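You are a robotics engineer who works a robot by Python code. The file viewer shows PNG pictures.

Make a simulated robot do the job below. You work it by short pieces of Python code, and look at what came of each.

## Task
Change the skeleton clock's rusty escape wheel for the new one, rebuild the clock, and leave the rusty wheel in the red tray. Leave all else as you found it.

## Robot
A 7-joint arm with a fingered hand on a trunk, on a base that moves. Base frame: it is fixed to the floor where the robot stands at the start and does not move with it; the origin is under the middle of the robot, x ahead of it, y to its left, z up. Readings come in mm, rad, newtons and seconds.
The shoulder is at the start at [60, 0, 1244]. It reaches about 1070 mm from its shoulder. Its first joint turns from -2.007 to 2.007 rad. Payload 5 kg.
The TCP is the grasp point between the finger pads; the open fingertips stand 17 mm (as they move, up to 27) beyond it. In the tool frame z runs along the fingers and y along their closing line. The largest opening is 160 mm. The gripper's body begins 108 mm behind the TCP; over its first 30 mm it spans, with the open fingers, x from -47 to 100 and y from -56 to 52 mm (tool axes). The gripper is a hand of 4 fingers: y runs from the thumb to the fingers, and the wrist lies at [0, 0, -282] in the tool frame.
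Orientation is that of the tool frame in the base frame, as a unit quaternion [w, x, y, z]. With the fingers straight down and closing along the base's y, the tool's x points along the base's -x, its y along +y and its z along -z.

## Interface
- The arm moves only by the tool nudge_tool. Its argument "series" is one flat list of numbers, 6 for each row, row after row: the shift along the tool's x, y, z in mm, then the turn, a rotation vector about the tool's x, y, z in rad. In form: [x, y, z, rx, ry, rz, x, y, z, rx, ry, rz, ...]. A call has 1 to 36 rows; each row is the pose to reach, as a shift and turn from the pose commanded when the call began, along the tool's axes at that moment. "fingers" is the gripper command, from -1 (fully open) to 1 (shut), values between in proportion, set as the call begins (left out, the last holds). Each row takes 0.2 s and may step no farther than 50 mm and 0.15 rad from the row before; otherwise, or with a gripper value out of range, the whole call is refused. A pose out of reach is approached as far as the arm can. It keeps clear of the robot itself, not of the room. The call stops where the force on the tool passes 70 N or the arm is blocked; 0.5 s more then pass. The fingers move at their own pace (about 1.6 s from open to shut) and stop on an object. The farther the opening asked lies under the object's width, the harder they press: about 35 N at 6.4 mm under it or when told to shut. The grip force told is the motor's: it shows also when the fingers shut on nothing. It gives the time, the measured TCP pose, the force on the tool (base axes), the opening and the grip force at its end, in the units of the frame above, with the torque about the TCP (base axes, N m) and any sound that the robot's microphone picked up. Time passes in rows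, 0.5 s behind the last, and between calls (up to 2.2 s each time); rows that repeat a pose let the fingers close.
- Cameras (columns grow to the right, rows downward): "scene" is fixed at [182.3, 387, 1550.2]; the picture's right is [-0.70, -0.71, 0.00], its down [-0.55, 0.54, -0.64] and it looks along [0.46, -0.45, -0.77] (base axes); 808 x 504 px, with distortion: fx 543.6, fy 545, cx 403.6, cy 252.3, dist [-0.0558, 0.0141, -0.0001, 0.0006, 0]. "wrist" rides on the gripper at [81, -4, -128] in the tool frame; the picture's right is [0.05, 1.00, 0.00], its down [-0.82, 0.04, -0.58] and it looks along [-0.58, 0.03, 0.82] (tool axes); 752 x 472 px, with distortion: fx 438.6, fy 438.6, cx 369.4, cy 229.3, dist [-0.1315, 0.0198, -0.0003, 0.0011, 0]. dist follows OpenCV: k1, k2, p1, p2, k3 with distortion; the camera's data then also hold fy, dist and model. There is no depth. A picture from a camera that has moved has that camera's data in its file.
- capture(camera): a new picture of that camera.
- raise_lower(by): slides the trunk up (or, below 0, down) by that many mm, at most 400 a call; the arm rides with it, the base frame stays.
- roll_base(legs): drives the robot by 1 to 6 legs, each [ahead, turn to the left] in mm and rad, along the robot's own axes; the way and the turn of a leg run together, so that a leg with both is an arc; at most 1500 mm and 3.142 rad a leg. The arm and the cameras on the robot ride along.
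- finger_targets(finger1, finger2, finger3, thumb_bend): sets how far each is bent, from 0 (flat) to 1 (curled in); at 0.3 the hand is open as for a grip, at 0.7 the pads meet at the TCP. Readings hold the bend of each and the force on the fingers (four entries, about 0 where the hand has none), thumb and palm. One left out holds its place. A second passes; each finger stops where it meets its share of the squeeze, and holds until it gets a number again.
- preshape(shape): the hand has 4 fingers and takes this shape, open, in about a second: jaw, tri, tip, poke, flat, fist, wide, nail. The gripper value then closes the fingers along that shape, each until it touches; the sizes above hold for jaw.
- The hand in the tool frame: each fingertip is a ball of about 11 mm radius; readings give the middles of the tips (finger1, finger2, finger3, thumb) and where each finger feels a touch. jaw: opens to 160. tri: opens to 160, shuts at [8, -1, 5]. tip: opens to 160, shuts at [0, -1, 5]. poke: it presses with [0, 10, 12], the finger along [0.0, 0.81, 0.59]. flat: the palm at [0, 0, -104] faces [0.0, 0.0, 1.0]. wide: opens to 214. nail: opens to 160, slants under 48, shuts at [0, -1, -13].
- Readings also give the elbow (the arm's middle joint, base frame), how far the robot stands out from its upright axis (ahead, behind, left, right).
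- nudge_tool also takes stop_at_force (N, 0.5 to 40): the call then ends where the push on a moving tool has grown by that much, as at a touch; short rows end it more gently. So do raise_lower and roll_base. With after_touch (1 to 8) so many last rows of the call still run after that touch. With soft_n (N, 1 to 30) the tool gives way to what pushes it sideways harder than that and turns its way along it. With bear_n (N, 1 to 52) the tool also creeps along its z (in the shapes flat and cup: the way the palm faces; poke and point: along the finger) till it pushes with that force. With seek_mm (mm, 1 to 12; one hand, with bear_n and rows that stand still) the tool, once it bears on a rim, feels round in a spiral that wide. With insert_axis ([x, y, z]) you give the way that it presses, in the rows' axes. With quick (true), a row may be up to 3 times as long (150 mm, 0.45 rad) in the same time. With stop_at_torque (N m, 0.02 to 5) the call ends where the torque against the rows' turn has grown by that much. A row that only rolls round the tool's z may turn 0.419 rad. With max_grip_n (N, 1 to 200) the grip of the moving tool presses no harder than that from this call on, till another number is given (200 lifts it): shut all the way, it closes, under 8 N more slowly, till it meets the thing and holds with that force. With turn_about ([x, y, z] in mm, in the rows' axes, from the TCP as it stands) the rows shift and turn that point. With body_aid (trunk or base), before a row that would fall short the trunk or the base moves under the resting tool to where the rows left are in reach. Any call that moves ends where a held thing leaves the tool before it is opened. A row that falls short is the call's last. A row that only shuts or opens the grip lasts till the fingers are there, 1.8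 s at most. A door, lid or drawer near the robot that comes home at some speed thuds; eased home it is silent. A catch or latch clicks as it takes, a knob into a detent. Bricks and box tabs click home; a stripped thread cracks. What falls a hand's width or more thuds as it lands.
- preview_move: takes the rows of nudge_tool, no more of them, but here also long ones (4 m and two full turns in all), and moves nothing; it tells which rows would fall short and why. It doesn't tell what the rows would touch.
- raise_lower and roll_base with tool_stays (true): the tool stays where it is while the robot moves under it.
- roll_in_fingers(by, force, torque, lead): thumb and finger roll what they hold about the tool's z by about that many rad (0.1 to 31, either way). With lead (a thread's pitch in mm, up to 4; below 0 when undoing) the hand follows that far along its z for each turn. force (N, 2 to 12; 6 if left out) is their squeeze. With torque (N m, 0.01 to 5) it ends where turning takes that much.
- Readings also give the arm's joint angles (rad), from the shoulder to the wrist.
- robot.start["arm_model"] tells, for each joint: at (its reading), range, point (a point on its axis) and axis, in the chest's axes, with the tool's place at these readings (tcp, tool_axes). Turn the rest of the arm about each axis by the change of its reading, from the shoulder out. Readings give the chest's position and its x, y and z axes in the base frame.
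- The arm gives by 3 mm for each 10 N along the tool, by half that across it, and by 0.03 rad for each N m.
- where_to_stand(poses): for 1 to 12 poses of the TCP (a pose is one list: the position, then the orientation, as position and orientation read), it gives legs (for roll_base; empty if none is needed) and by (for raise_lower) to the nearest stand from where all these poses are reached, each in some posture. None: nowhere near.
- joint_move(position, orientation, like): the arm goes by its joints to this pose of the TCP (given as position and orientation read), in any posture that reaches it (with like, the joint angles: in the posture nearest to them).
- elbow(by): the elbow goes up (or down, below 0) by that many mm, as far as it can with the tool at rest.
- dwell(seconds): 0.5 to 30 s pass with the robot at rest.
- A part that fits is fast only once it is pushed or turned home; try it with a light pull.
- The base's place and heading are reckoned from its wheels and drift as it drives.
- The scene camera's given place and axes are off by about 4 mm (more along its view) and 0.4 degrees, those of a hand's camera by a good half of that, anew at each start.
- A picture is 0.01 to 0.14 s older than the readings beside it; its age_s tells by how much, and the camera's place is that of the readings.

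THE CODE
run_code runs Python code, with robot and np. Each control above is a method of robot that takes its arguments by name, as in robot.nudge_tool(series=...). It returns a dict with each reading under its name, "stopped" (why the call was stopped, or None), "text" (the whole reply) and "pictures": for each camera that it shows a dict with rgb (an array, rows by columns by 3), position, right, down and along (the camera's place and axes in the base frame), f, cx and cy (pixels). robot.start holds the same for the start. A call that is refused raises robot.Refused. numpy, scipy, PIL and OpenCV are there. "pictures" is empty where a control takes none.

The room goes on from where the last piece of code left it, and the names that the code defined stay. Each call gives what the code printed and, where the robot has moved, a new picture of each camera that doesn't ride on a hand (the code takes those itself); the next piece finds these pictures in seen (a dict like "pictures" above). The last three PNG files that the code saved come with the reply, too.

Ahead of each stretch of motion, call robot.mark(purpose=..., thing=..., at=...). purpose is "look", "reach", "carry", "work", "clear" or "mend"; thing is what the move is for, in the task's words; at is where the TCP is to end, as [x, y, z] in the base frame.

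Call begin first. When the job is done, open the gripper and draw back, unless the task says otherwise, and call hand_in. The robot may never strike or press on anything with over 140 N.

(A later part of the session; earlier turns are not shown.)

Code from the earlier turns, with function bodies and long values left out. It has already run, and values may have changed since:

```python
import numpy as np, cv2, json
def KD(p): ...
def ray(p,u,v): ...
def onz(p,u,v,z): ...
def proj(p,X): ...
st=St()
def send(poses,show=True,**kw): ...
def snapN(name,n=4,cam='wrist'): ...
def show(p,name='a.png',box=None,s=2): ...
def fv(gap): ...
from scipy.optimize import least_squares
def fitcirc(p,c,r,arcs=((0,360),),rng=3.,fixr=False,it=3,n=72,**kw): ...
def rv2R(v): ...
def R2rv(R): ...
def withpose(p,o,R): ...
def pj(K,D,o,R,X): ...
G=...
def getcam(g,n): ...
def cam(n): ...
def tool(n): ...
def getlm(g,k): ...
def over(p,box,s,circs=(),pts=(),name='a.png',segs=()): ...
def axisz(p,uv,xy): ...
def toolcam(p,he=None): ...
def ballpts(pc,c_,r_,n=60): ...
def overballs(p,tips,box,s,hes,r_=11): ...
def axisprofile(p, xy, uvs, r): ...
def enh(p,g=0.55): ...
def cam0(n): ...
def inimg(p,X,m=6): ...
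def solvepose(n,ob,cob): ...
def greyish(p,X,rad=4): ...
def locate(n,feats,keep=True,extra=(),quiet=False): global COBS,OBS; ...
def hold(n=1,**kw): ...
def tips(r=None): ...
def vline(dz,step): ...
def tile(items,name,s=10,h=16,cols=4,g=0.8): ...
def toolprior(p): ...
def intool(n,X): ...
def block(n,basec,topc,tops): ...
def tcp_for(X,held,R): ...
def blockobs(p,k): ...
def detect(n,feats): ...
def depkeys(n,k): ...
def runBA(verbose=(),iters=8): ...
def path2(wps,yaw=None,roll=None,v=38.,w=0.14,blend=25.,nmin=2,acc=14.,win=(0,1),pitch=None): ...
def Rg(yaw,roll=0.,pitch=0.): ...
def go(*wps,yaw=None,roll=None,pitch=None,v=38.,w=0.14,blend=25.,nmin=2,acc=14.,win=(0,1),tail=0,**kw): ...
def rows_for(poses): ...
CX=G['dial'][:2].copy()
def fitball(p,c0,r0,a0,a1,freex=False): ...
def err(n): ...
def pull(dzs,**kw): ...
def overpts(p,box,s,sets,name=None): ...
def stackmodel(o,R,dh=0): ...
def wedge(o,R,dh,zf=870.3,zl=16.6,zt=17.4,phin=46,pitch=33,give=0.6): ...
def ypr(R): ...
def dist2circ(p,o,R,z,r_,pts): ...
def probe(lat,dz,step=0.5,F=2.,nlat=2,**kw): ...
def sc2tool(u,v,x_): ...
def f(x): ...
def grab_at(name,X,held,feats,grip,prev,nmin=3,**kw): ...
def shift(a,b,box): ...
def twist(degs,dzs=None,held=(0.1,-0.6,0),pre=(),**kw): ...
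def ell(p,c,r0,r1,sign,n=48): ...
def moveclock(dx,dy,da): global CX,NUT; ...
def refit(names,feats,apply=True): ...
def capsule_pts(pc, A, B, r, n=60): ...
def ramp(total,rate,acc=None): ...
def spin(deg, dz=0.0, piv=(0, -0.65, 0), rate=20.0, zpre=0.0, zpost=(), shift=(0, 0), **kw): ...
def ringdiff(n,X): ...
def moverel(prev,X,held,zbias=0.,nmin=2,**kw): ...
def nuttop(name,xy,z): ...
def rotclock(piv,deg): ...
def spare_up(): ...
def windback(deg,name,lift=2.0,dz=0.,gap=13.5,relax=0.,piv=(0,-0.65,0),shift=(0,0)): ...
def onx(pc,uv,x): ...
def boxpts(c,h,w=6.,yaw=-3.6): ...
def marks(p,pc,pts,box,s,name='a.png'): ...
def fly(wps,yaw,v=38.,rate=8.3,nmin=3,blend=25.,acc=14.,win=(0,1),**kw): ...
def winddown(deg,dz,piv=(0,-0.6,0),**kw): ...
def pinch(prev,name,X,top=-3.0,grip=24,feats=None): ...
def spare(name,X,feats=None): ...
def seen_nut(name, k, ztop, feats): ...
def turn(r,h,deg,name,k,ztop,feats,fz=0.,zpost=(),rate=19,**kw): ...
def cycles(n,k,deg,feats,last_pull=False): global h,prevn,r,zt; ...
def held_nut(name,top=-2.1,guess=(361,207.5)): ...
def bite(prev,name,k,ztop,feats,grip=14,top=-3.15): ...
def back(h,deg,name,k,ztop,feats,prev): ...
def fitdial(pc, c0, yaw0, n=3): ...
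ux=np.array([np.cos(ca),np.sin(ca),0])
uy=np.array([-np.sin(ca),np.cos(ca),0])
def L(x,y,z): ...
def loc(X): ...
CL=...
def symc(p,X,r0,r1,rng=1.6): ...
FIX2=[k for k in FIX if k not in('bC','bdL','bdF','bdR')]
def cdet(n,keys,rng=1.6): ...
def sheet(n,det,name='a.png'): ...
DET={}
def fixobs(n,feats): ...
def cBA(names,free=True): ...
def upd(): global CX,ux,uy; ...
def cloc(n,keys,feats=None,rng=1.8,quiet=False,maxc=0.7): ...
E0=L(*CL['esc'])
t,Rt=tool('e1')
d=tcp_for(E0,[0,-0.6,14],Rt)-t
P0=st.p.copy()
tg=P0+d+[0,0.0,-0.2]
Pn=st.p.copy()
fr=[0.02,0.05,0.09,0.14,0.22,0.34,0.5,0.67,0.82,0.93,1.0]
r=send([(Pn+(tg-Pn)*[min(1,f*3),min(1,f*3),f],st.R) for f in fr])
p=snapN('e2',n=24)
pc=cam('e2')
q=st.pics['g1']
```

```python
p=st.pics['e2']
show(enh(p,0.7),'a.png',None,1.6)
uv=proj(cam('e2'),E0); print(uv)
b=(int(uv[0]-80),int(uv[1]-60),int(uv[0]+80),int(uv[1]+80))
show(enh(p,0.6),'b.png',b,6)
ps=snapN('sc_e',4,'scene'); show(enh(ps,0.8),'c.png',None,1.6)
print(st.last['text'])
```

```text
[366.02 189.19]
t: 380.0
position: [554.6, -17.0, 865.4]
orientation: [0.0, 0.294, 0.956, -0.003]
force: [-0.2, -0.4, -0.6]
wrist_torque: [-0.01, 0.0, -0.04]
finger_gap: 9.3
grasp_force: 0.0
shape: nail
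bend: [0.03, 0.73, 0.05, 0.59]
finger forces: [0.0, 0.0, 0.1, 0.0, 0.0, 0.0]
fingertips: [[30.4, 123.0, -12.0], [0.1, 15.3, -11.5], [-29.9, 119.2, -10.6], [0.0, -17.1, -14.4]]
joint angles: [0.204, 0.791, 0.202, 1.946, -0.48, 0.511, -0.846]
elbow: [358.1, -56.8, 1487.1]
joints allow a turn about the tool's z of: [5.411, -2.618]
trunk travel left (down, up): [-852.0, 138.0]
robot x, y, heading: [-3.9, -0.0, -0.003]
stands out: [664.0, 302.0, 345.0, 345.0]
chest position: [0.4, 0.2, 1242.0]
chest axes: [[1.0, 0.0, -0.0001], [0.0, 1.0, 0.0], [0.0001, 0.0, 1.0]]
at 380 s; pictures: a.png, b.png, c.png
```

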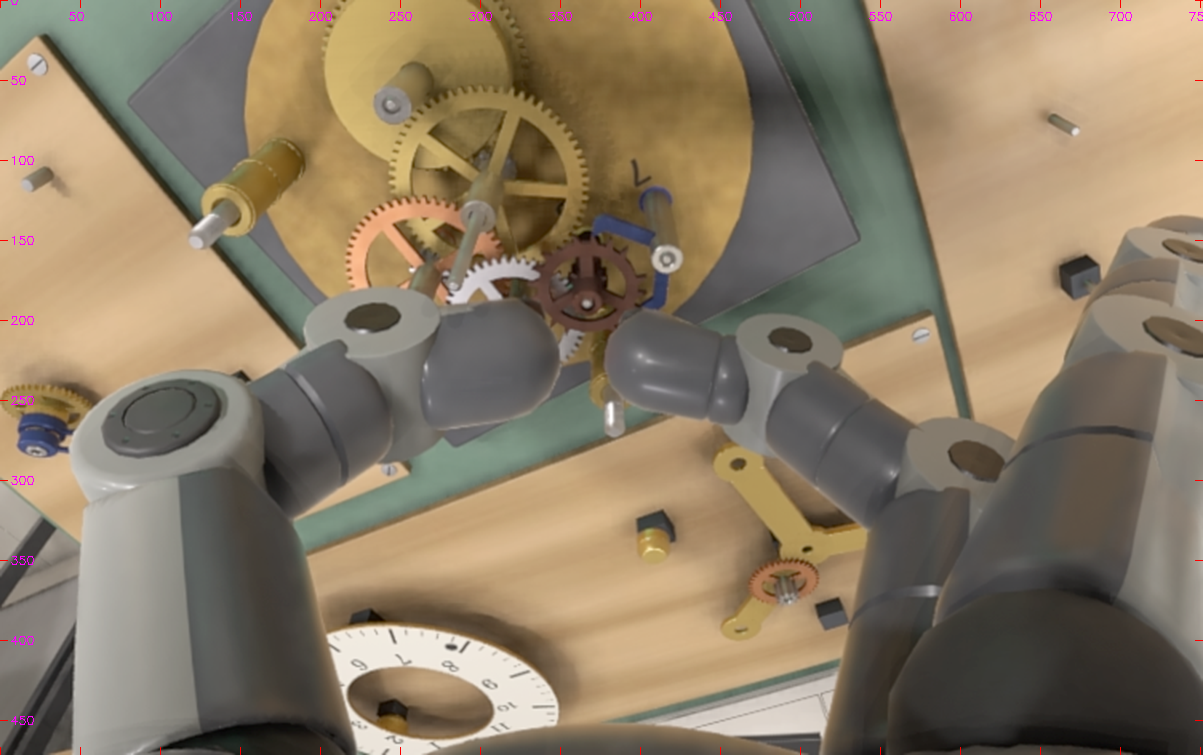

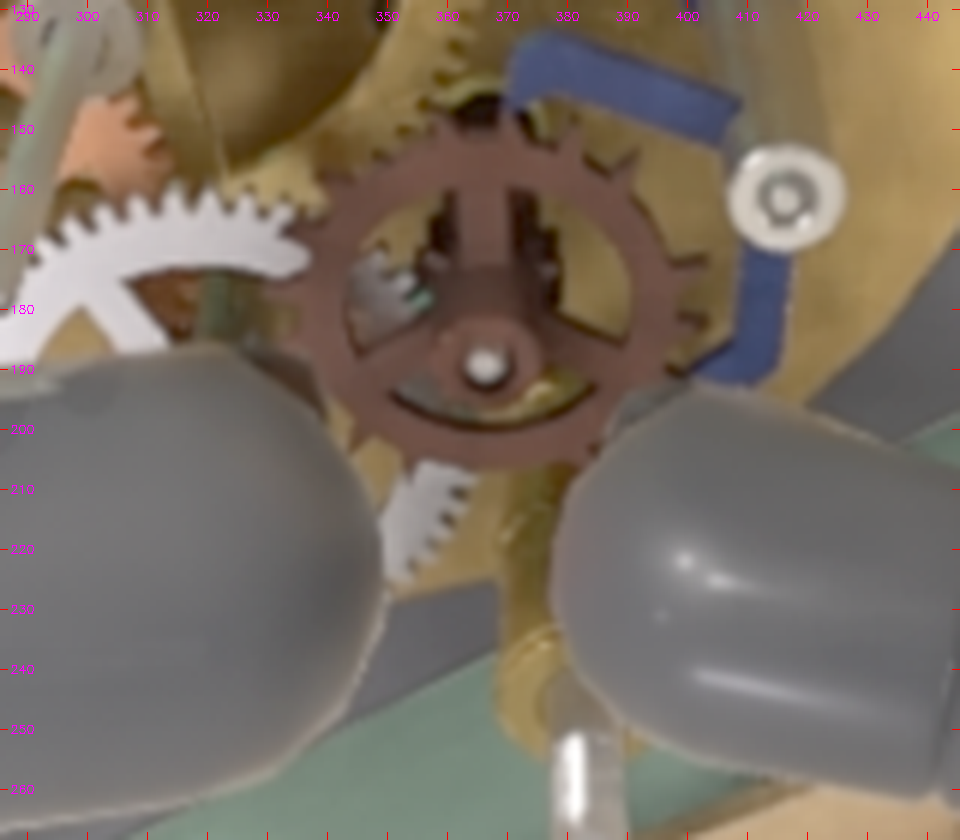

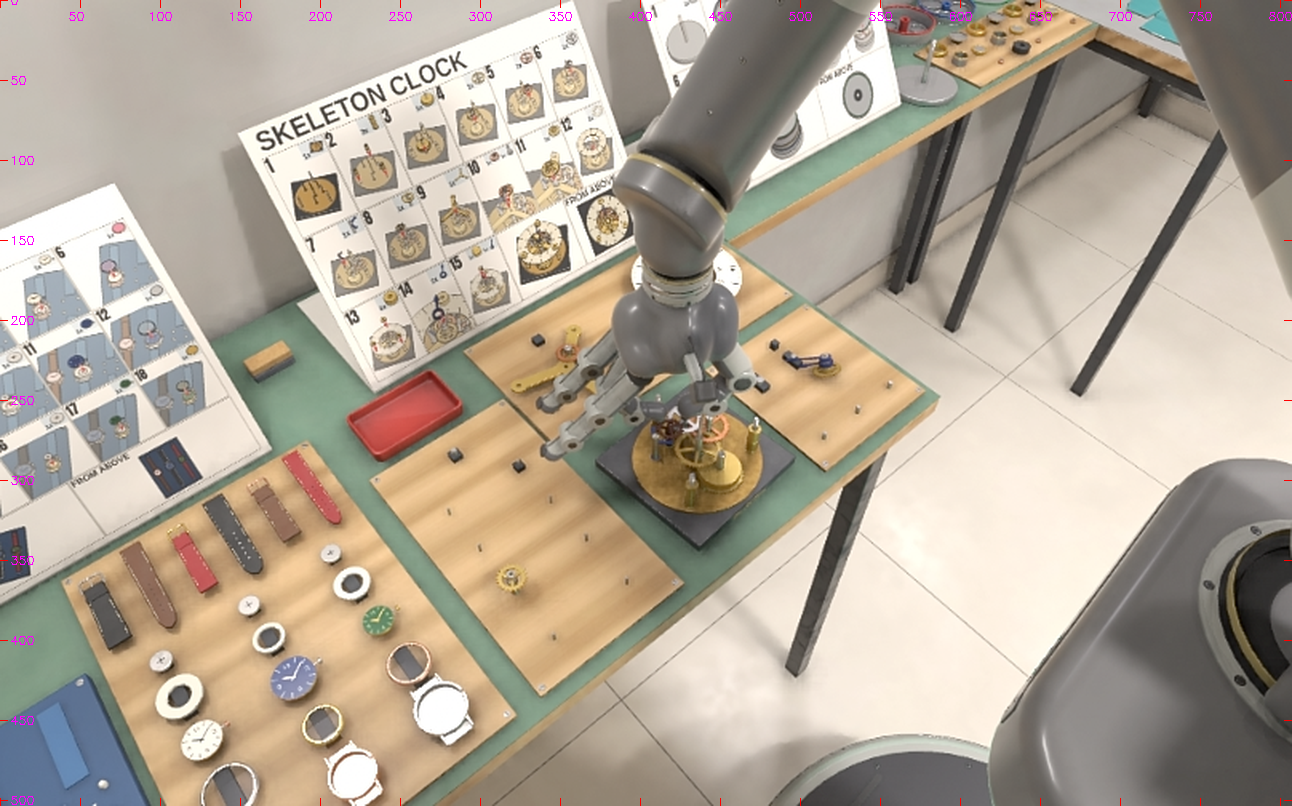

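```python
print(list(st.pics.keys()))
print([k for k in G.keys() if not k.startswith('T')])
ps=st.pics['sc_e']
show(enh(ps,0.8),'a.png',(200,215,320,305),8)
show(enh(ps,0.8),'b.png',(290,335,350,390),14)
```

```text
['w0', 's0', 'card', 'c1', 's1', 'c2', 's2', 'c2b', 'c2c', 'c3', 'c4', 'c5', 'c6', 'c7', 'k1', 'k2', 'k3', 'k4', 'm1', 'm2', 'm3', 'm4', 'm5', 's3', 'm6', 's4', 'r1', 'r2', 'r3', 'r4', 'r5', 's5', 'r6', 's6', 'r7', 'r8', 'r9', 'q1', 's7', 'q2', 'q3', 'n4a', 'n4b', 'n4chk', 'sc', 'n4c', 'n4d', 'n4e', 'n4f', 'n4g', 'n4h', 'n4i', 's8', 'n4j', 'n4k', 'n4l', 'n4m', 'n4n', 'n4o', 'n4p', 'n4p8', 'n4q', 's9', 'n4r', 'n4s', 'n4t', 'n4u', 's10', 'n4v', 'n4w', 'n4x', 'n4y', 's11', 'n4z', 'n4A', 'n4B', 'n4C', 'n4D', 'n4E', 'n4F', 'n4G', 'n4H', 'n4I', 'pk1', 'pk2', 'pk3', 'm12a', 'm12b', 'm12c', 'b1', 't1', 'w', 'b', 't', 'pk4', 'pk5', 'pk6', 'pk7', 'pk8', 'pk9', 'd1', 'd2', 'd3', 'd4', 'd5', 'd6', 'd7', 'd8', 'g1', 's12', 'g2', 'g3', 'g4', 'g5', 'g6', 'g7', 'g8', 'e1', 'e2', 'sc_e']
['he', 's0', 'dial', 'nut', 'zs', 'LsRFR', 'LsRFL', 'LsRBR', 'LsRBL', 'LsBFR', 'LsBBL', 'LsBBR', 'LsBFL', 'LsLBR', 'LsLFR', 'LsLFL', 'LpR1', 'LpR2', 'LpR3', 'LpH', 'LpM', 'Ln12', 'Ln4', 'Ln8', 'LpD', 'LpE', 'LpF', 'LpG', 'LpC', 'Lb4', 'Lb8', 'Lb12', 'LbC', 'LbdL', 'LbdF', 'LbdR', 'LbS']
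at 380 s; pictures: a.png, b.png
```

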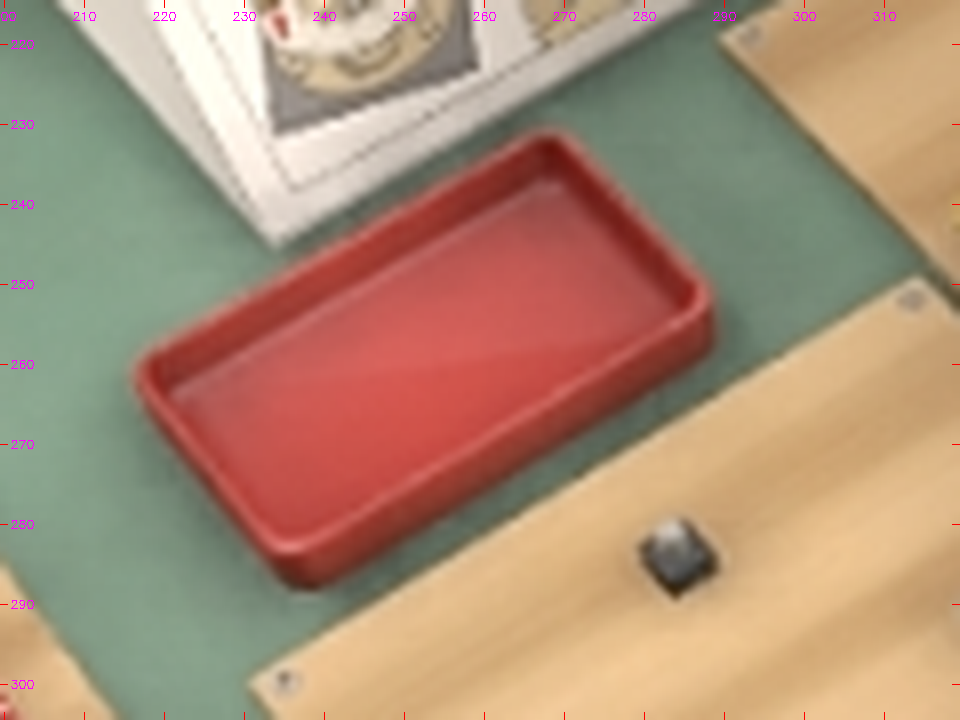

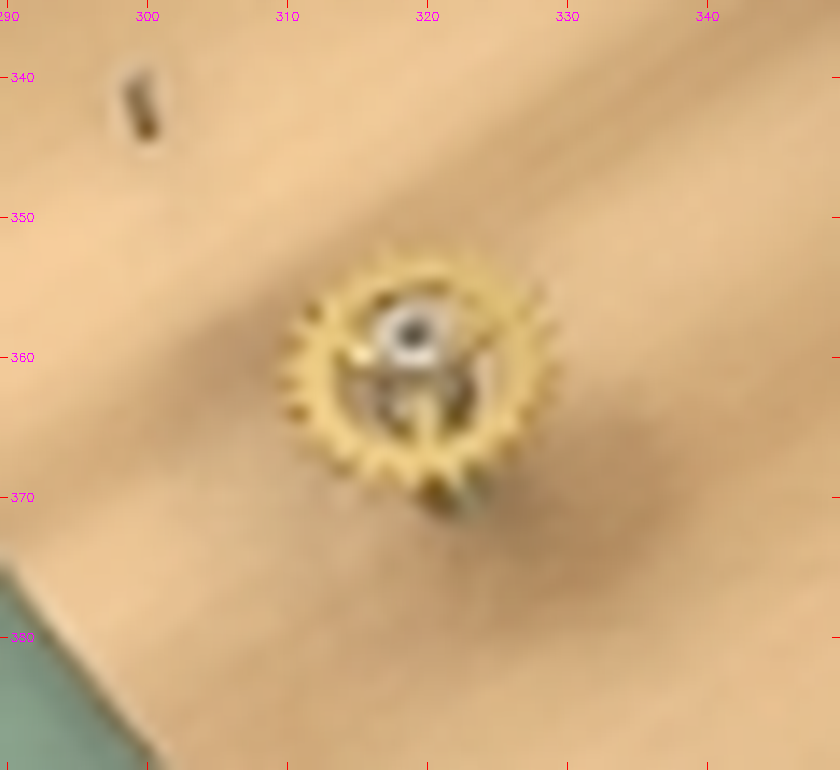

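```python
sc=withpose(st.pics['sc_e'],*getcam(G,'s0'))
for z in (810,813,816):
    print(z,[np.round(onz(sc,u,v,z)[:2],1) for u,v in [(215.5,261),(268,230),(289,252),(235,284.5)]])
print('outer bottom corner near',[onz(sc,237.5,288.5,z) for z in (797,799,801)])
print('board corner bottom', onz(sc,230.5,300,805.1))
for z in (838,840,842): print(z,onz(sc,319,358.3,z))
print('foot',onz(sc,321.7,369.5,805.1))
print({k:np.round(getlm(G,k[1:]),1) for k in G if k.startswith('L')})
print('card corner', onz(sc,233.5,245,799), onz(sc,207,215,799))
```

```text
810 [array([831.7, 205.6]), array([827.1,  97.1]), array([758.2, 100.9]), array([764.6, 209.2])]
813 [array([829. , 206.3]), array([824.5,  98.3]), array([755.9, 102. ]), array([762.3, 209.9])]
816 [array([826.4, 207.1]), array([821.9,  99.5]), array([753.5, 103.2]), array([759.9, 210.6])]
outer bottom corner near [array([764.75, 207.69, 797.  ]), array([763.2 , 208.16, 799.  ]), array([761.65, 208.64, 801.  ])]
board corner bottom [746.73 231.16 805.1 ]
838 [543.38 201.81 838.  ]
840 [542.36 202.33 840.  ]
842 [541.35 202.85 842.  ]
foot [542.47 202.26 805.1 ]
{'LsRFR': array([ 420.3, -282.5,  805.4]), 'LsRFL': array([ 430.3, -124.8,  805.4]), 'LsRBR': array([ 592.8, -293.6,  805.4]), 'LsRBL': array([ 602.6, -136. ,  805.4]), 'LsBFR': array([ 624.6, -295.8,  805.4]), 'LsBBL': array([820.7,  45.5, 805.4]), 'LsBBR': array([ 798.3, -307.7,  805.4]), 'LsBFL': array([647.1,  56.6, 805.4]), 'LsLBR': array([731.3,  68.3, 805.4]), 'LsLFR': array([443.6,  86.6, 805.4]), 'LsLFL': array([454. , 244.4, 805.4]), 'LpR1': array([ 445.3, -260.1,  815.3]), 'LpR2': array([ 448.9, -205.5,  815.2]), 'LpR3': array([ 452.5, -150.5,  815. ]), 'LpH': array([ 550. , -156.9,  816. ]), 'LpM': array([ 546.6, -211.8,  816.1]), 'Ln12': array([582.8, -26.9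, 867.8]), 'Ln4': array([492.8, -76.2, 867.8]), 'Ln8': array([490.7,  18.7, 867.8]), 'LpD': array([475. , 120.8, 816.9]), 'LpE': array([536.7, 116.6, 817.4]), 'LpF': array([594.9, 113.2, 816.7]), 'LpG': array([648.5, 108.5, 820.8]), 'LpC': array([480.4, 206.7, 817. ]), 'Lb4': array([680.9, -62.3, 811.8]), 'Lb8': array([686.6,  32.6, 812.1]), 'Lb12': array([775. , -20.7, 812. ]), 'LbC': array([716.9, -17. , 811.9]), 'LbdL': array([ 745.8, -172.6,  812.3]), 'LbdF': array([ 671.4, -209.6,  812. ]), 'LbdR': array([ 740.5, -255.1,  811.7]), 'LbS': array([ 575.8, -213.3,  815.6])}
card corner [850.56 159.21 799.  ] [950.05 154.21 799.  ]
at 380 s; pictures: none, as the robot has not moved
```

```python
TRAY=np.array([793,154,801.])
E0c=E0+np.array([0.3,0,0])
t,Rt=tool('e2'); tgt=tcp_for(E0c,[0,-0.6,-3.2],Rt); print(tgt,tgt-t)
robot.mark(purpose='reach',thing='the rusty escape wheel',at=[float(x) for x in tgt])
r=moverel('e2',E0c,[0,-0.6,-3.2],nmin=4,tail=1)
p=snapN('e3')
show(enh(p,0.7),'a.png',None,1.6)
show(enh(p,0.6),'b.png',(290,140,450,280),6)
```

```text
[557.1  -18.23 848.38] [  2.61  -0.36 -17.07]
t 381.3 stop None | pos [558.8, -17.9, 846.3] cmd [558.59 -17.55 847.98] d [ 0.21 -0.35 -1.68] drot [-1.  2. -1.] | F [0.6, -0.1, 0.5] T [0.0, 0.0, 0.01] gap 9.3 gf 0.0 ff [0.1, 0.1, 0.0, 0.1, 0.4, 0.0]
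    joints allow a turn about the tool's z of: [5.411, -2.618]
at 381 s; pictures: scene, a.png, b.png
```

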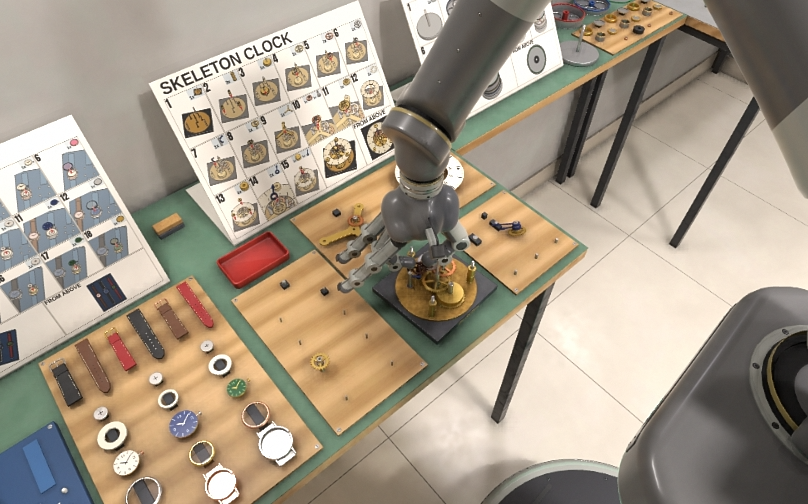

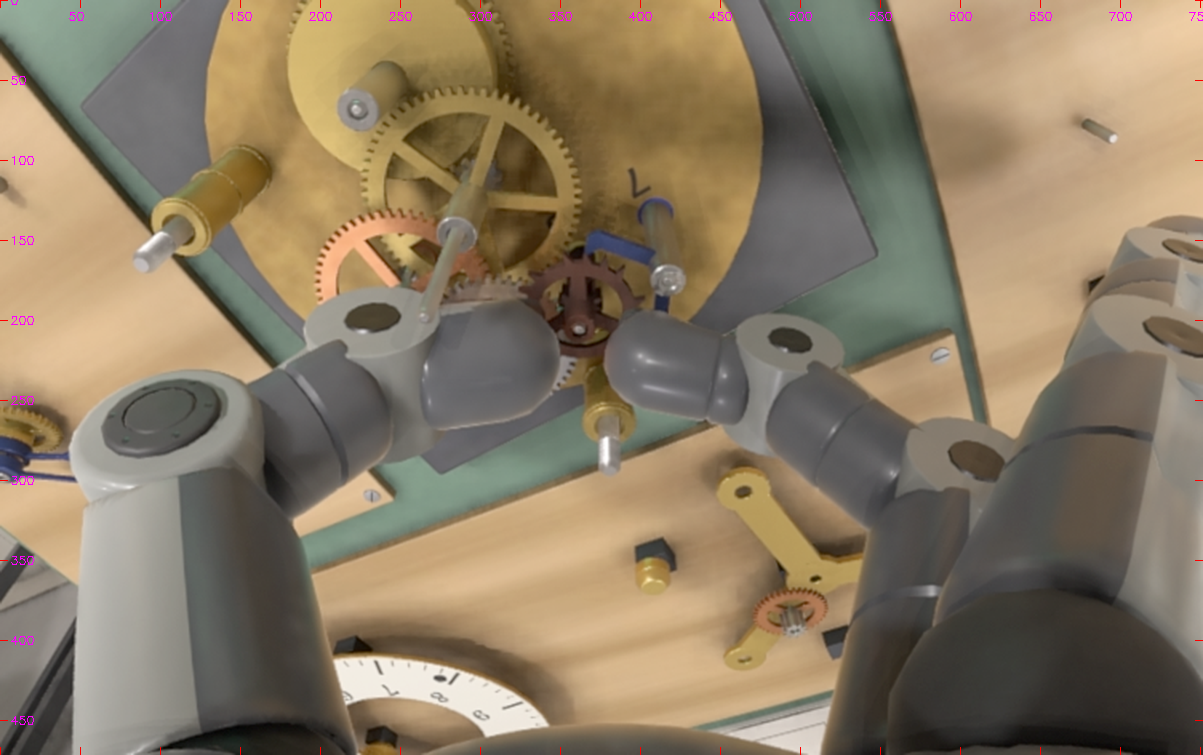

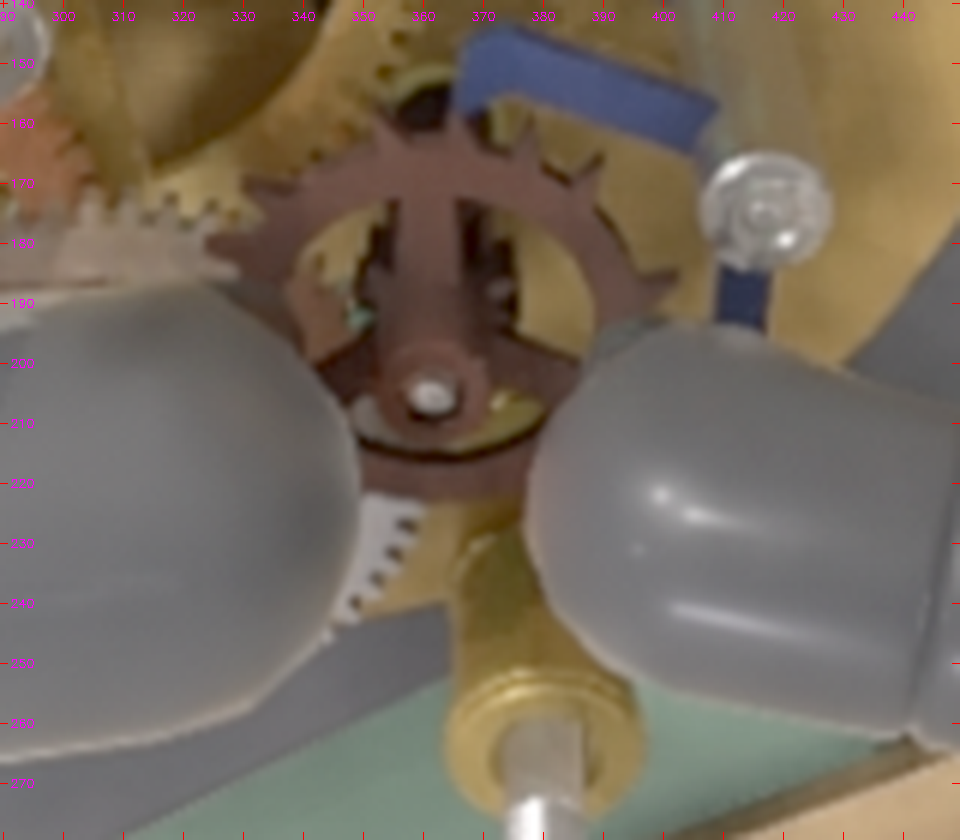

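```python
print(list(CL.keys()))
cloc('e3',['n12','n4','arb','barrel','pallet','esc'])
print(intool('e3',E0c), intool('e3',L(*CL['fourth'])), intool('e3',L(*CL['pallet'])), intool('e3',L(*CL['third'])))
pc=toolcam(st.pics['e3'])
for z in (-2,-3,-4,-5): print(z,onz(pc,361.2,205.2,z))
print(st.last['text'])
```

```text
['n12', 'n4', 'n8', 'arb', 'third', 'fourth', 'barrel', 'pallet', 'esc']
e3 tool [558.5  -18.59 847.94] err [-0.09 -1.04 -0.03] rot [-3.69  3.44 -2.16] {'n4': 0.3, 'arb': 2.0, 'barrel': 0.3, 'pallet': 1.3, 'esc': 0.1, 'pH': 7.2, 'pM': 4.9, 'pF': 0.3, 'sRBL': 0.5, 'sBFL': 0.2}
[ 1.37 -1.09 -3.63] [-11.23 -19.6   -3.63] [14.56 16.84 -3.73] [ -0.92 -42.72  -3.41]
-2 [ 0.58 -1.26 -2.  ]
-3 [ 1.21 -1.28 -3.  ]
-4 [ 1.84 -1.29 -4.  ]
-5 [ 2.48 -1.3  -5.  ]
t: 381.3
position: [558.8, -17.9, 846.3]
orientation: [-0.001, 0.293, 0.956, -0.001]
force: [0.6, -0.1, 0.5]
wrist_torque: [0.0, 0.0, 0.01]
finger_gap: 9.3
grasp_force: 0.0
shape: nail
bend: [0.03, 0.73, 0.05, 0.59]
finger forces: [0.1, 0.1, 0.0, 0.1, 0.4, 0.0]
fingertips: [[30.4, 123.0, -12.0], [0.1, 15.3, -11.5], [-29.9, 119.2, -10.6], [0.0, -17.1, -14.4]]
joint angles: [0.194, 0.836, 0.19, 1.92, -0.482, 0.487, -0.834]
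elbow: [369.7, -53.5, 1473.3]
joints allow a turn about the tool's z of: [5.411, -2.618]
trunk travel left (down, up): [-852.0, 138.0]
robot x, y, heading: [-3.9, -0.0, -0.003]
stands out: [667.0, 302.0, 345.0, 345.0]
chest position: [0.4, 0.2, 1242.0]
chest axes: [[1.0, 0.0, -0.0001], [0.0, 1.0, 0.0], [0.0001, 0.0, 1.0]]
at 381 s; pictures: none, as the robot has not moved
```

```python
t,Rt=tool('e3'); d=Rt@np.array([1.2,-0.4,0]); d[2]=0.0
P=st.p+d
r=send([(P,st.R)]*5,fingers=1,max_grip_n=9)
print(r['text'])
p=snapN('e4'); show(enh(p,0.6),'b.png',(290,140,450,280),6)
```

```text
t 382.7 stop None | pos [557.6, -18.3, 848.4] cmd [557.37 -17.2  847.98] d [ 0.23 -1.1   0.42] drot [-1.  2. -1.] | F [0.9, 1.0, 0.1] T [0.01, -0.01, 0.01] gap 0.1 gf 8.8 ff [0.1, 7.2, 0.0, 0.0, 6.7, 0.0]
    mean force: [0.37, 0.29, 0.57] / touch: [-, [1.9, 2.2, -3.4], -, [0.5, -5.3, -3.1]] / joints allow a turn about the tool's z of: [5.411, -2.618]
t: 382.7
position: [557.6, -18.3, 848.4]
orientation: [-0.001, 0.293, 0.956, -0.001]
force: [0.9, 1.0, 0.1]
mean force: [0.37, 0.29, 0.57]
wrist_torque: [0.01, -0.01, 0.01]
finger_gap: 0.1
grasp_force: 8.8
shape: nail
bend: [0.13, 0.75, 0.16, 0.86]
finger forces: [0.1, 7.2, 0.0, 0.0, 6.7, 0.0]
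fingertips: [[29.9, 112.1, -5.1], [-0.4, 10.1, -12.1], [-29.7, 104.7, 0.2], [0.0, -12.5, -14.0]]
touch: [-, [1.9, 2.2, -3.4], -, [0.5, -5.3, -3.1]]
joint angles: [0.194, 0.834, 0.188, 1.925, -0.482, 0.483, -0.833]
elbow: [365.2, -52.3, 1475.1]
joints allow a turn about the tool's z of: [5.411, -2.618]
trunk travel left (down, up): [-852.0, 138.0]
robot x, y, heading: [-3.9, -0.0, -0.003]
stands out: [659.0, 302.0, 345.0, 345.0]
chest position: [0.4, 0.3, 1242.0]
chest axes: [[1.0, 0.0, -0.0001], [0.0, 1.0, -0.0001], [0.0001, 0.0001, 1.0]]
at 383 s; pictures: scene, b.png
```

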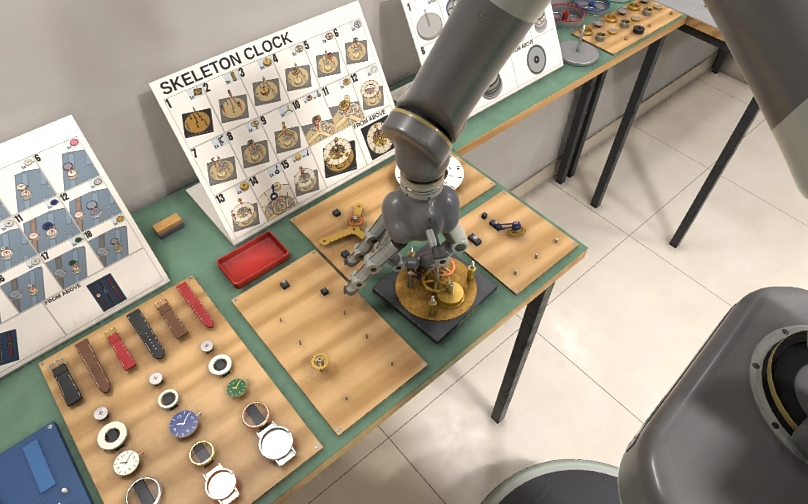

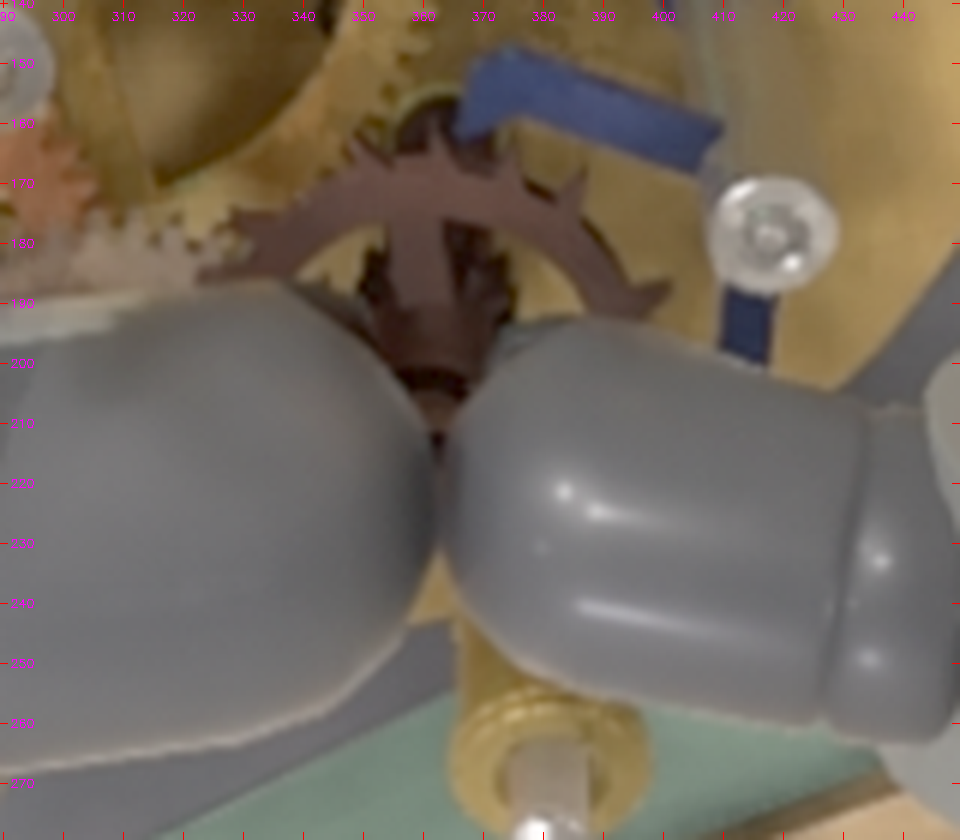

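```python
RWPICK=(st.p.copy(),st.R.copy())
robot.mark(purpose='carry',thing='the rusty escape wheel',at=[793.,154.,832.])
r=pull([1.5,4,7.5,11,14,16,16],stop_at_force=4)
p=snapN('e5'); show(enh(p,0.6),'b.png',(290,120,450,260),6); show(enh(p,0.7),'a.png',None,1.6)
```

```text
t 384.3 stop None | pos [556.9, -17.6, 865.8] cmd [557.37 -17.2  863.98] d [-0.47 -0.4   1.82] drot [-1.  2. -1.] | F [-1.4, -0.6, -1.1] T [-0.01, -0.03, 0.02] gap 0.1 gf 9.2 ff [0.0, 6.5, 0.0, 0.0, 6.3, 0.0]
    touch: [-, [1.1, 2.1, -2.7], -, [0.2, -4.2, -2.2]] / joints allow a turn about the tool's z of: [5.411, -2.618]
at 384 s; pictures: scene, b.png, a.png
```

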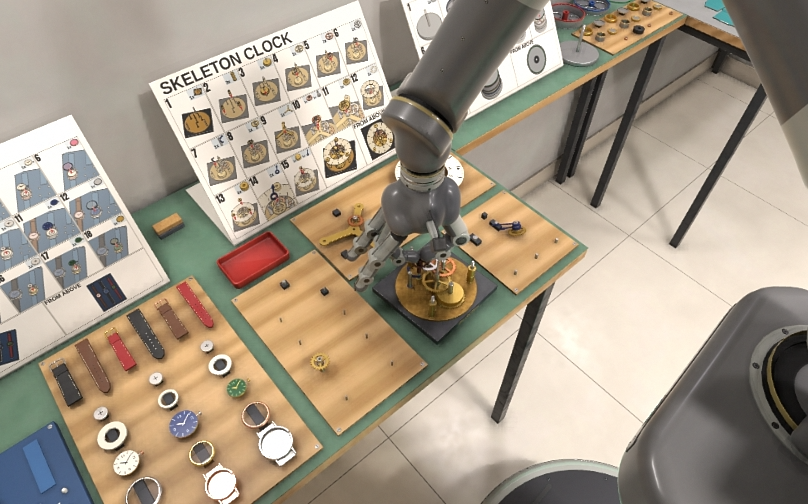

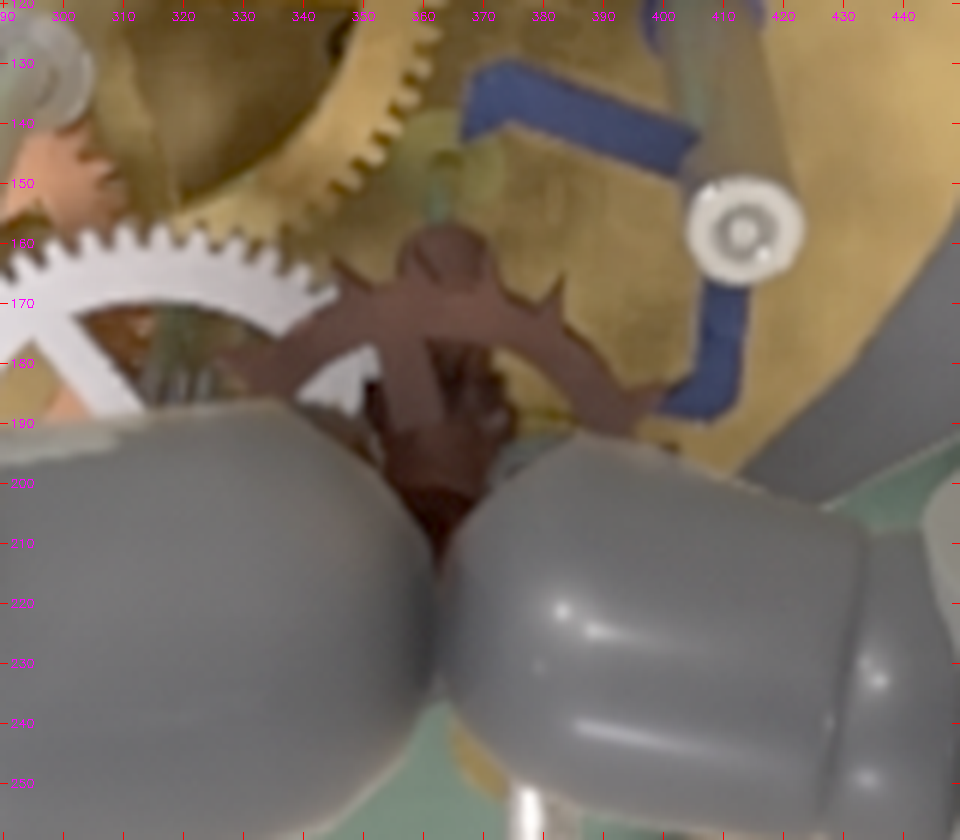

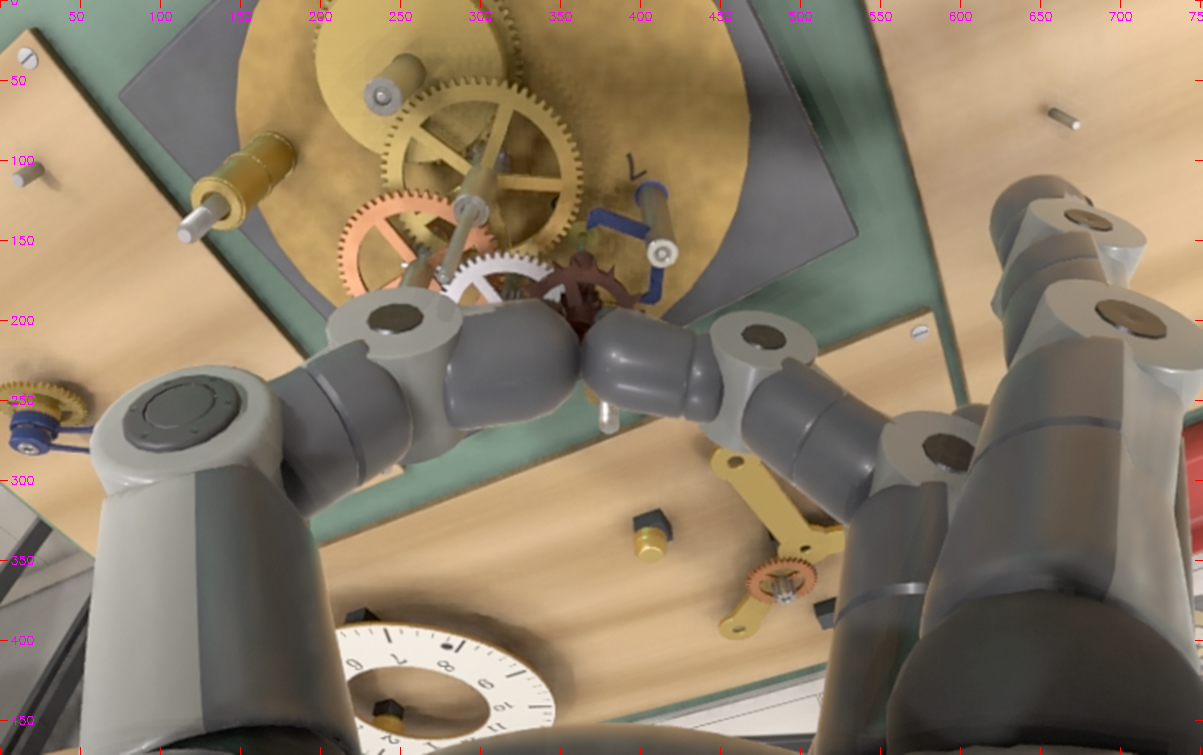

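```python
r=pull([3,8,13,17,20,22,23],stop_at_force=4)
p=snapN('e6'); show(enh(p,0.6),'b.png',(290,100,450,240),6); show(enh(p,0.7),'a.png',None,1.6)
ps=snapN('sc_e6',4,'scene'); show(enh(ps,0.8),'c.png',(380,215,480,305),9)
```

```text
t 385.9 stop None | pos [556.9, -17.8, 886.4] cmd [557.37 -17.2  886.98] d [-0.47 -0.6  -0.58] drot [-2.  1. -1.] | F [-0.5, 0.5, 0.7] T [0.02, 0.02, -0.02] gap 0.1 gf 8.7 ff [0.1, 6.6, 0.1, 0.0, 6.2, 0.0]
    touch: [-, [0.4, 2.3, -2.7], -, [-0.1, -4.0, -1.4]] / joints allow a turn about the tool's z of: [5.411, -2.618]
at 386 s; pictures: scene, b.png, a.png, c.png
```

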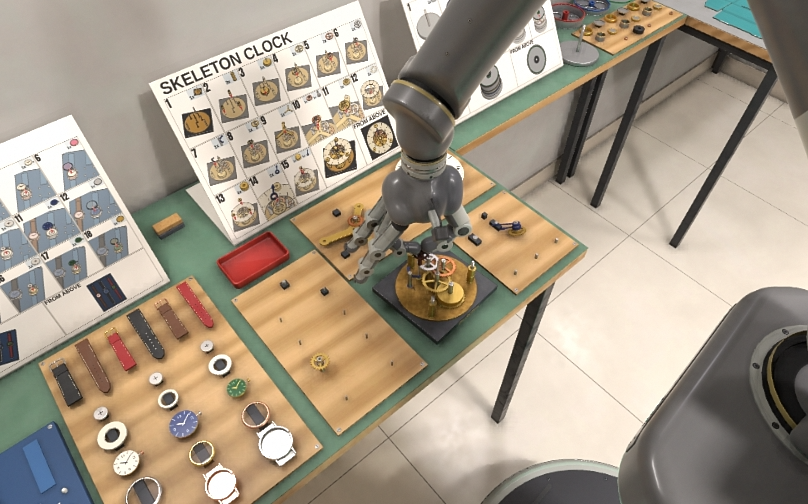

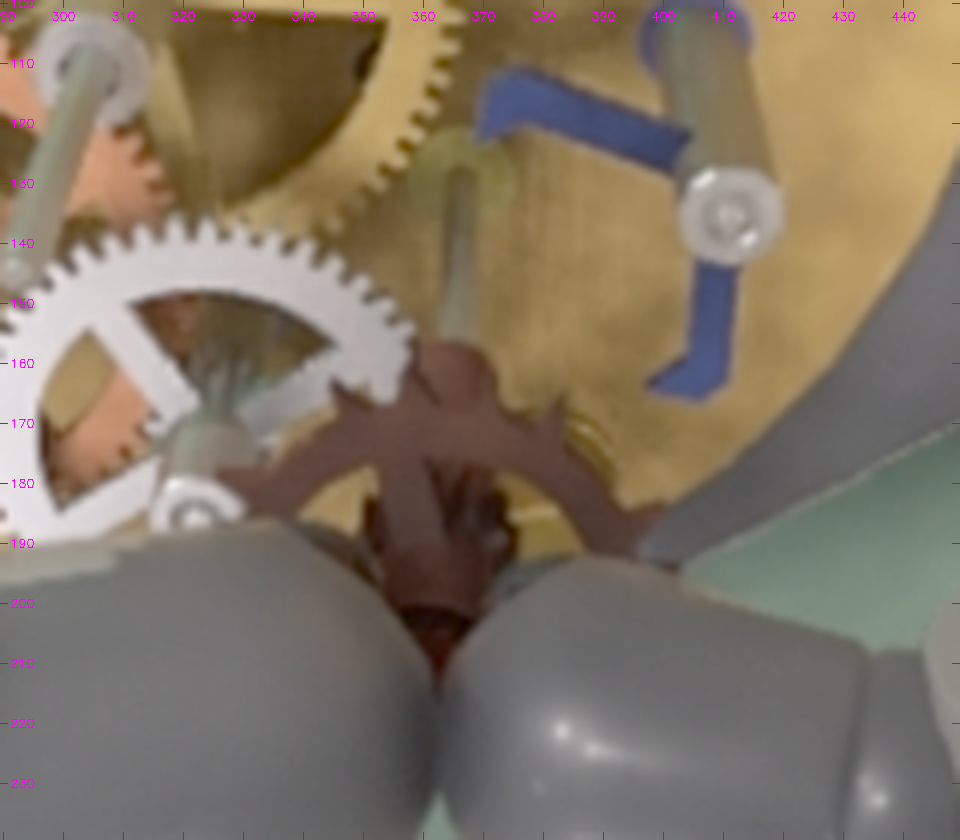

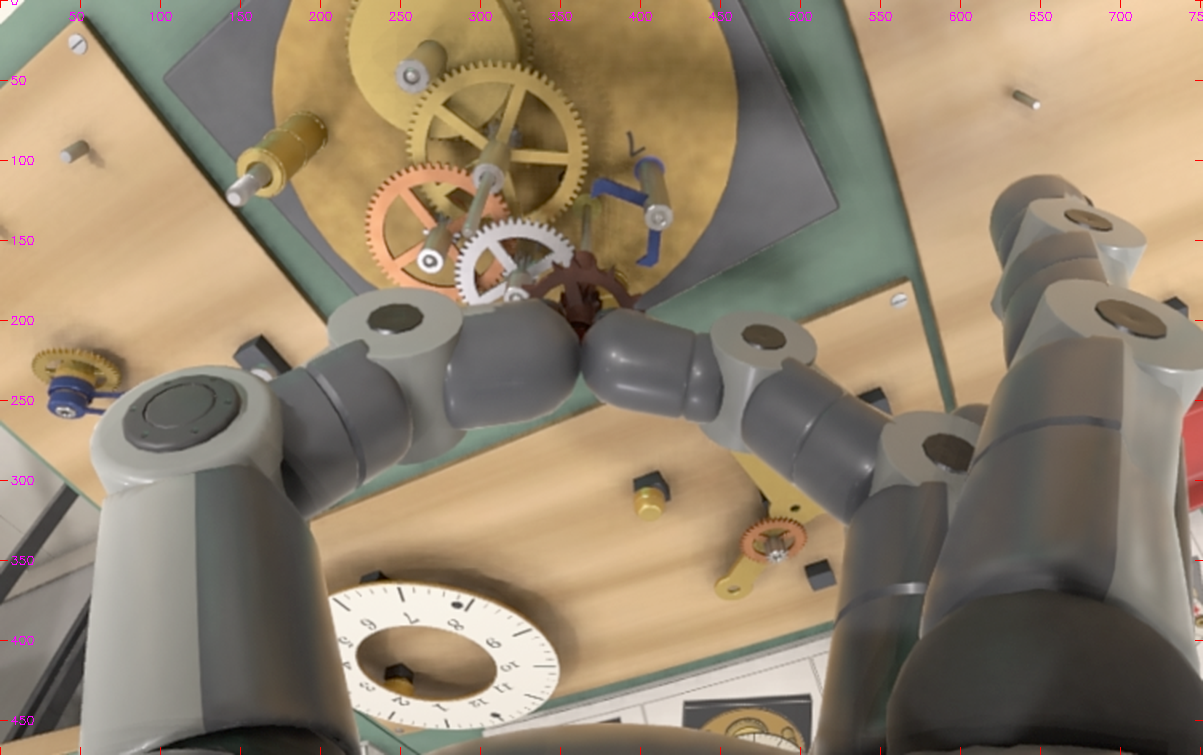

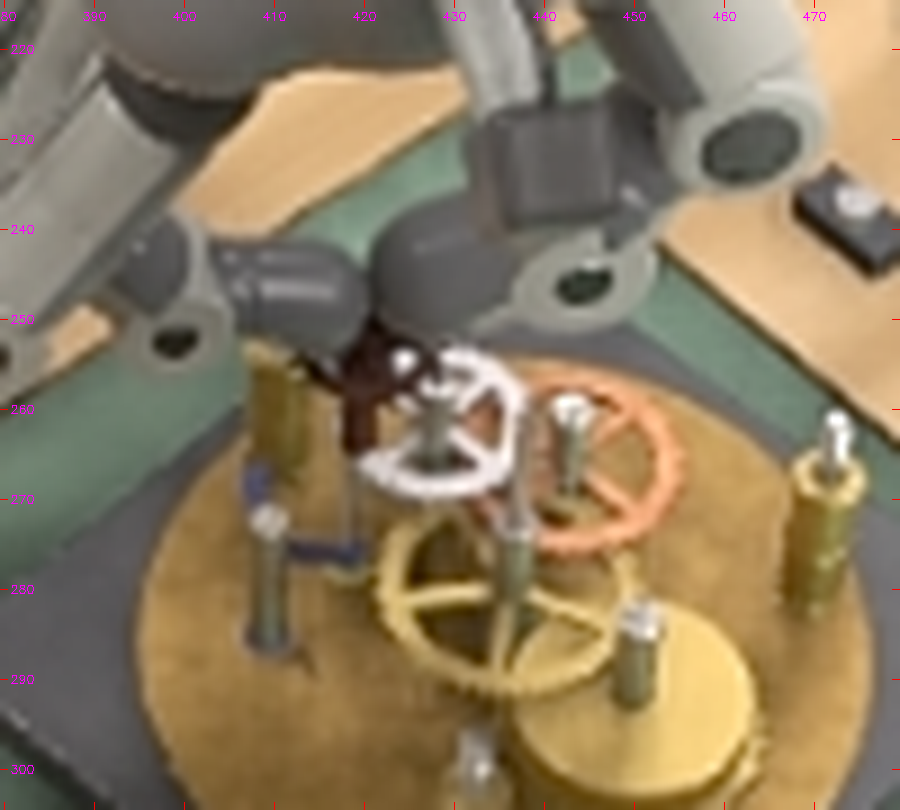

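```python
cloc('e5',['n4','arb','barrel','pallet'])
cloc('e6',['n4','arb','barrel','pallet','third'])
for n in ('e3','e5','e6'):
    print(n,'stud top px',proj(cam(n),E0),'in tool',intool(n,E0))
print('stud base',axisz(cam('e6'),(366.3,128.7),E0[:2]), axisz(cam('e5'),(363.7,146),E0[:2]))
print('foot',axisz(cam('e6'),(365,162.7),E0[:2]), axisz(cam('e5'),(363.5,163.2),E0[:2]))
sc=withpose(st.pics['sc_e6'],*getcam(G,'s0'))
print(proj(sc,E0),proj(sc,E0+[0,0,4]),proj(sc,E0+[0,0,-35]))
print(axisz(sc,(419.5,263.7),E0[:2]))
```

```text
e5 tool [556.95 -17.82 864.05] err [-0.42 -0.62  0.07] rot [-3.32  2.41 -0.73] {'n4': 0.1, 'arb': 1.6, 'barrel': 0.4, 'pallet': 0.2, 'pR3': 1.9, 'pF': 0.5, 'sRFL': 0.2, 'sBFL': 0.5}
e6 tool [555.67 -18.21 886.56] err [-1.71 -1.   -0.42] rot [-3.77  1.43 -1.4 ] {'n4': 0.2, 'arb': 0.7, 'barrel': 0.3, 'pallet': 0.2, 'third': 0.2, 'pH': 3.2, 'pM': 1.7, 'pR3': 1.1, 'pF': 0.6, 'sRFL': 0.2, 'sBFL': 0.4, 'sLBR': 5.2, 'b12': 0.3}
e3 stud top px [361.28 205.18] in tool [ 1.62 -1.26 -3.63]
e5 stud top px [362.46 186.3 ] in tool [-0.1  -0.95 12.47]
e6 stud top px [365.63 161.52] in tool [-0.91  0.18 34.98]
stud base (np.float64(815.8894469050554), np.float64(0.003823081430826396), np.float64(219.37828931675236)) (np.float64(815.3797728570662), np.float64(0.0006045295848107076), np.float64(198.88943689209083))
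foot (np.float64(852.6955785655072), np.float64(0.2566927820110995), np.float64(185.910782721359)) (np.float64(832.3315191709603), np.float64(0.13847267511403025), np.float64(183.61951010024907))
[418.82 264.72] [418.88 263.19] [418.27 277.68]
(np.float64(854.3339574523637), np.float64(1.040502407181001), np.float64(884.1564452131789))
at 386 s; pictures: none, as the robot has not moved
```

```python
sc=withpose(st.pics['sc_e6'],*getcam(G,'s0'))
show(enh(st.pics['sc_e6'],0.9),'a.png',(100,100,340,400),3.6)
print('left card corner',onz(sc,170,281,799))
print('brush',[onz(sc,u,v,z) for u,v,z in [(153,226,815),(176,213,815),(184,220,815),(160,234,815),(160,239,799)]])
print('watch board',[onz(sc,u,v,805) for u,v in [(190,276),(322,447)]])
print('watches',[onz(sc,u,v,808) for u,v in [(207,346),(220,364),(237,388),(256,415),(275,444),(210,325)]])
# card's left edge: bottom corner and top corner on the plane y=const
o,d=ray(sc,149,82); 
for y in (150,155,160): print(o+d*(y-o[1])/d[1])
o,d=ray(sc,72,115); 
for y in (280,290,300): print(o+d*(y-o[1])/d[1])
```

```text
left card corner [858.4  283.82 799.  ]
brush [array([979.76, 245.95, 815.  ]), array([979.37, 198.54, 815.  ]), array([952.69, 196.8 , 815.  ]), array([952.64, 246.2 , 815.  ]), array([958.24, 249.17, 799.  ])]
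watch board [array([838.34, 254.12, 805.  ]), array([450.5 , 276.65, 805.  ])]
watches [array([696.38, 306.34, 808.  ]), array([655.53, 308.66, 808.  ]), array([604.31, 312.02, 808.  ]), array([550.38, 315.81, 808.  ]), array([497.55, 321.14, 808.  ]), array([726.27, 282.38, 808.  ])]
[ 996.94  150.   1065.09]
[ 979.7  155.  1075.3]
[ 962.47  160.   1085.5 ]
[ 958.29  280.   1089.96]
[ 885.12  290.   1133.09]
[ 811.95  300.   1176.22]
at 386 s; pictures: a.png
```

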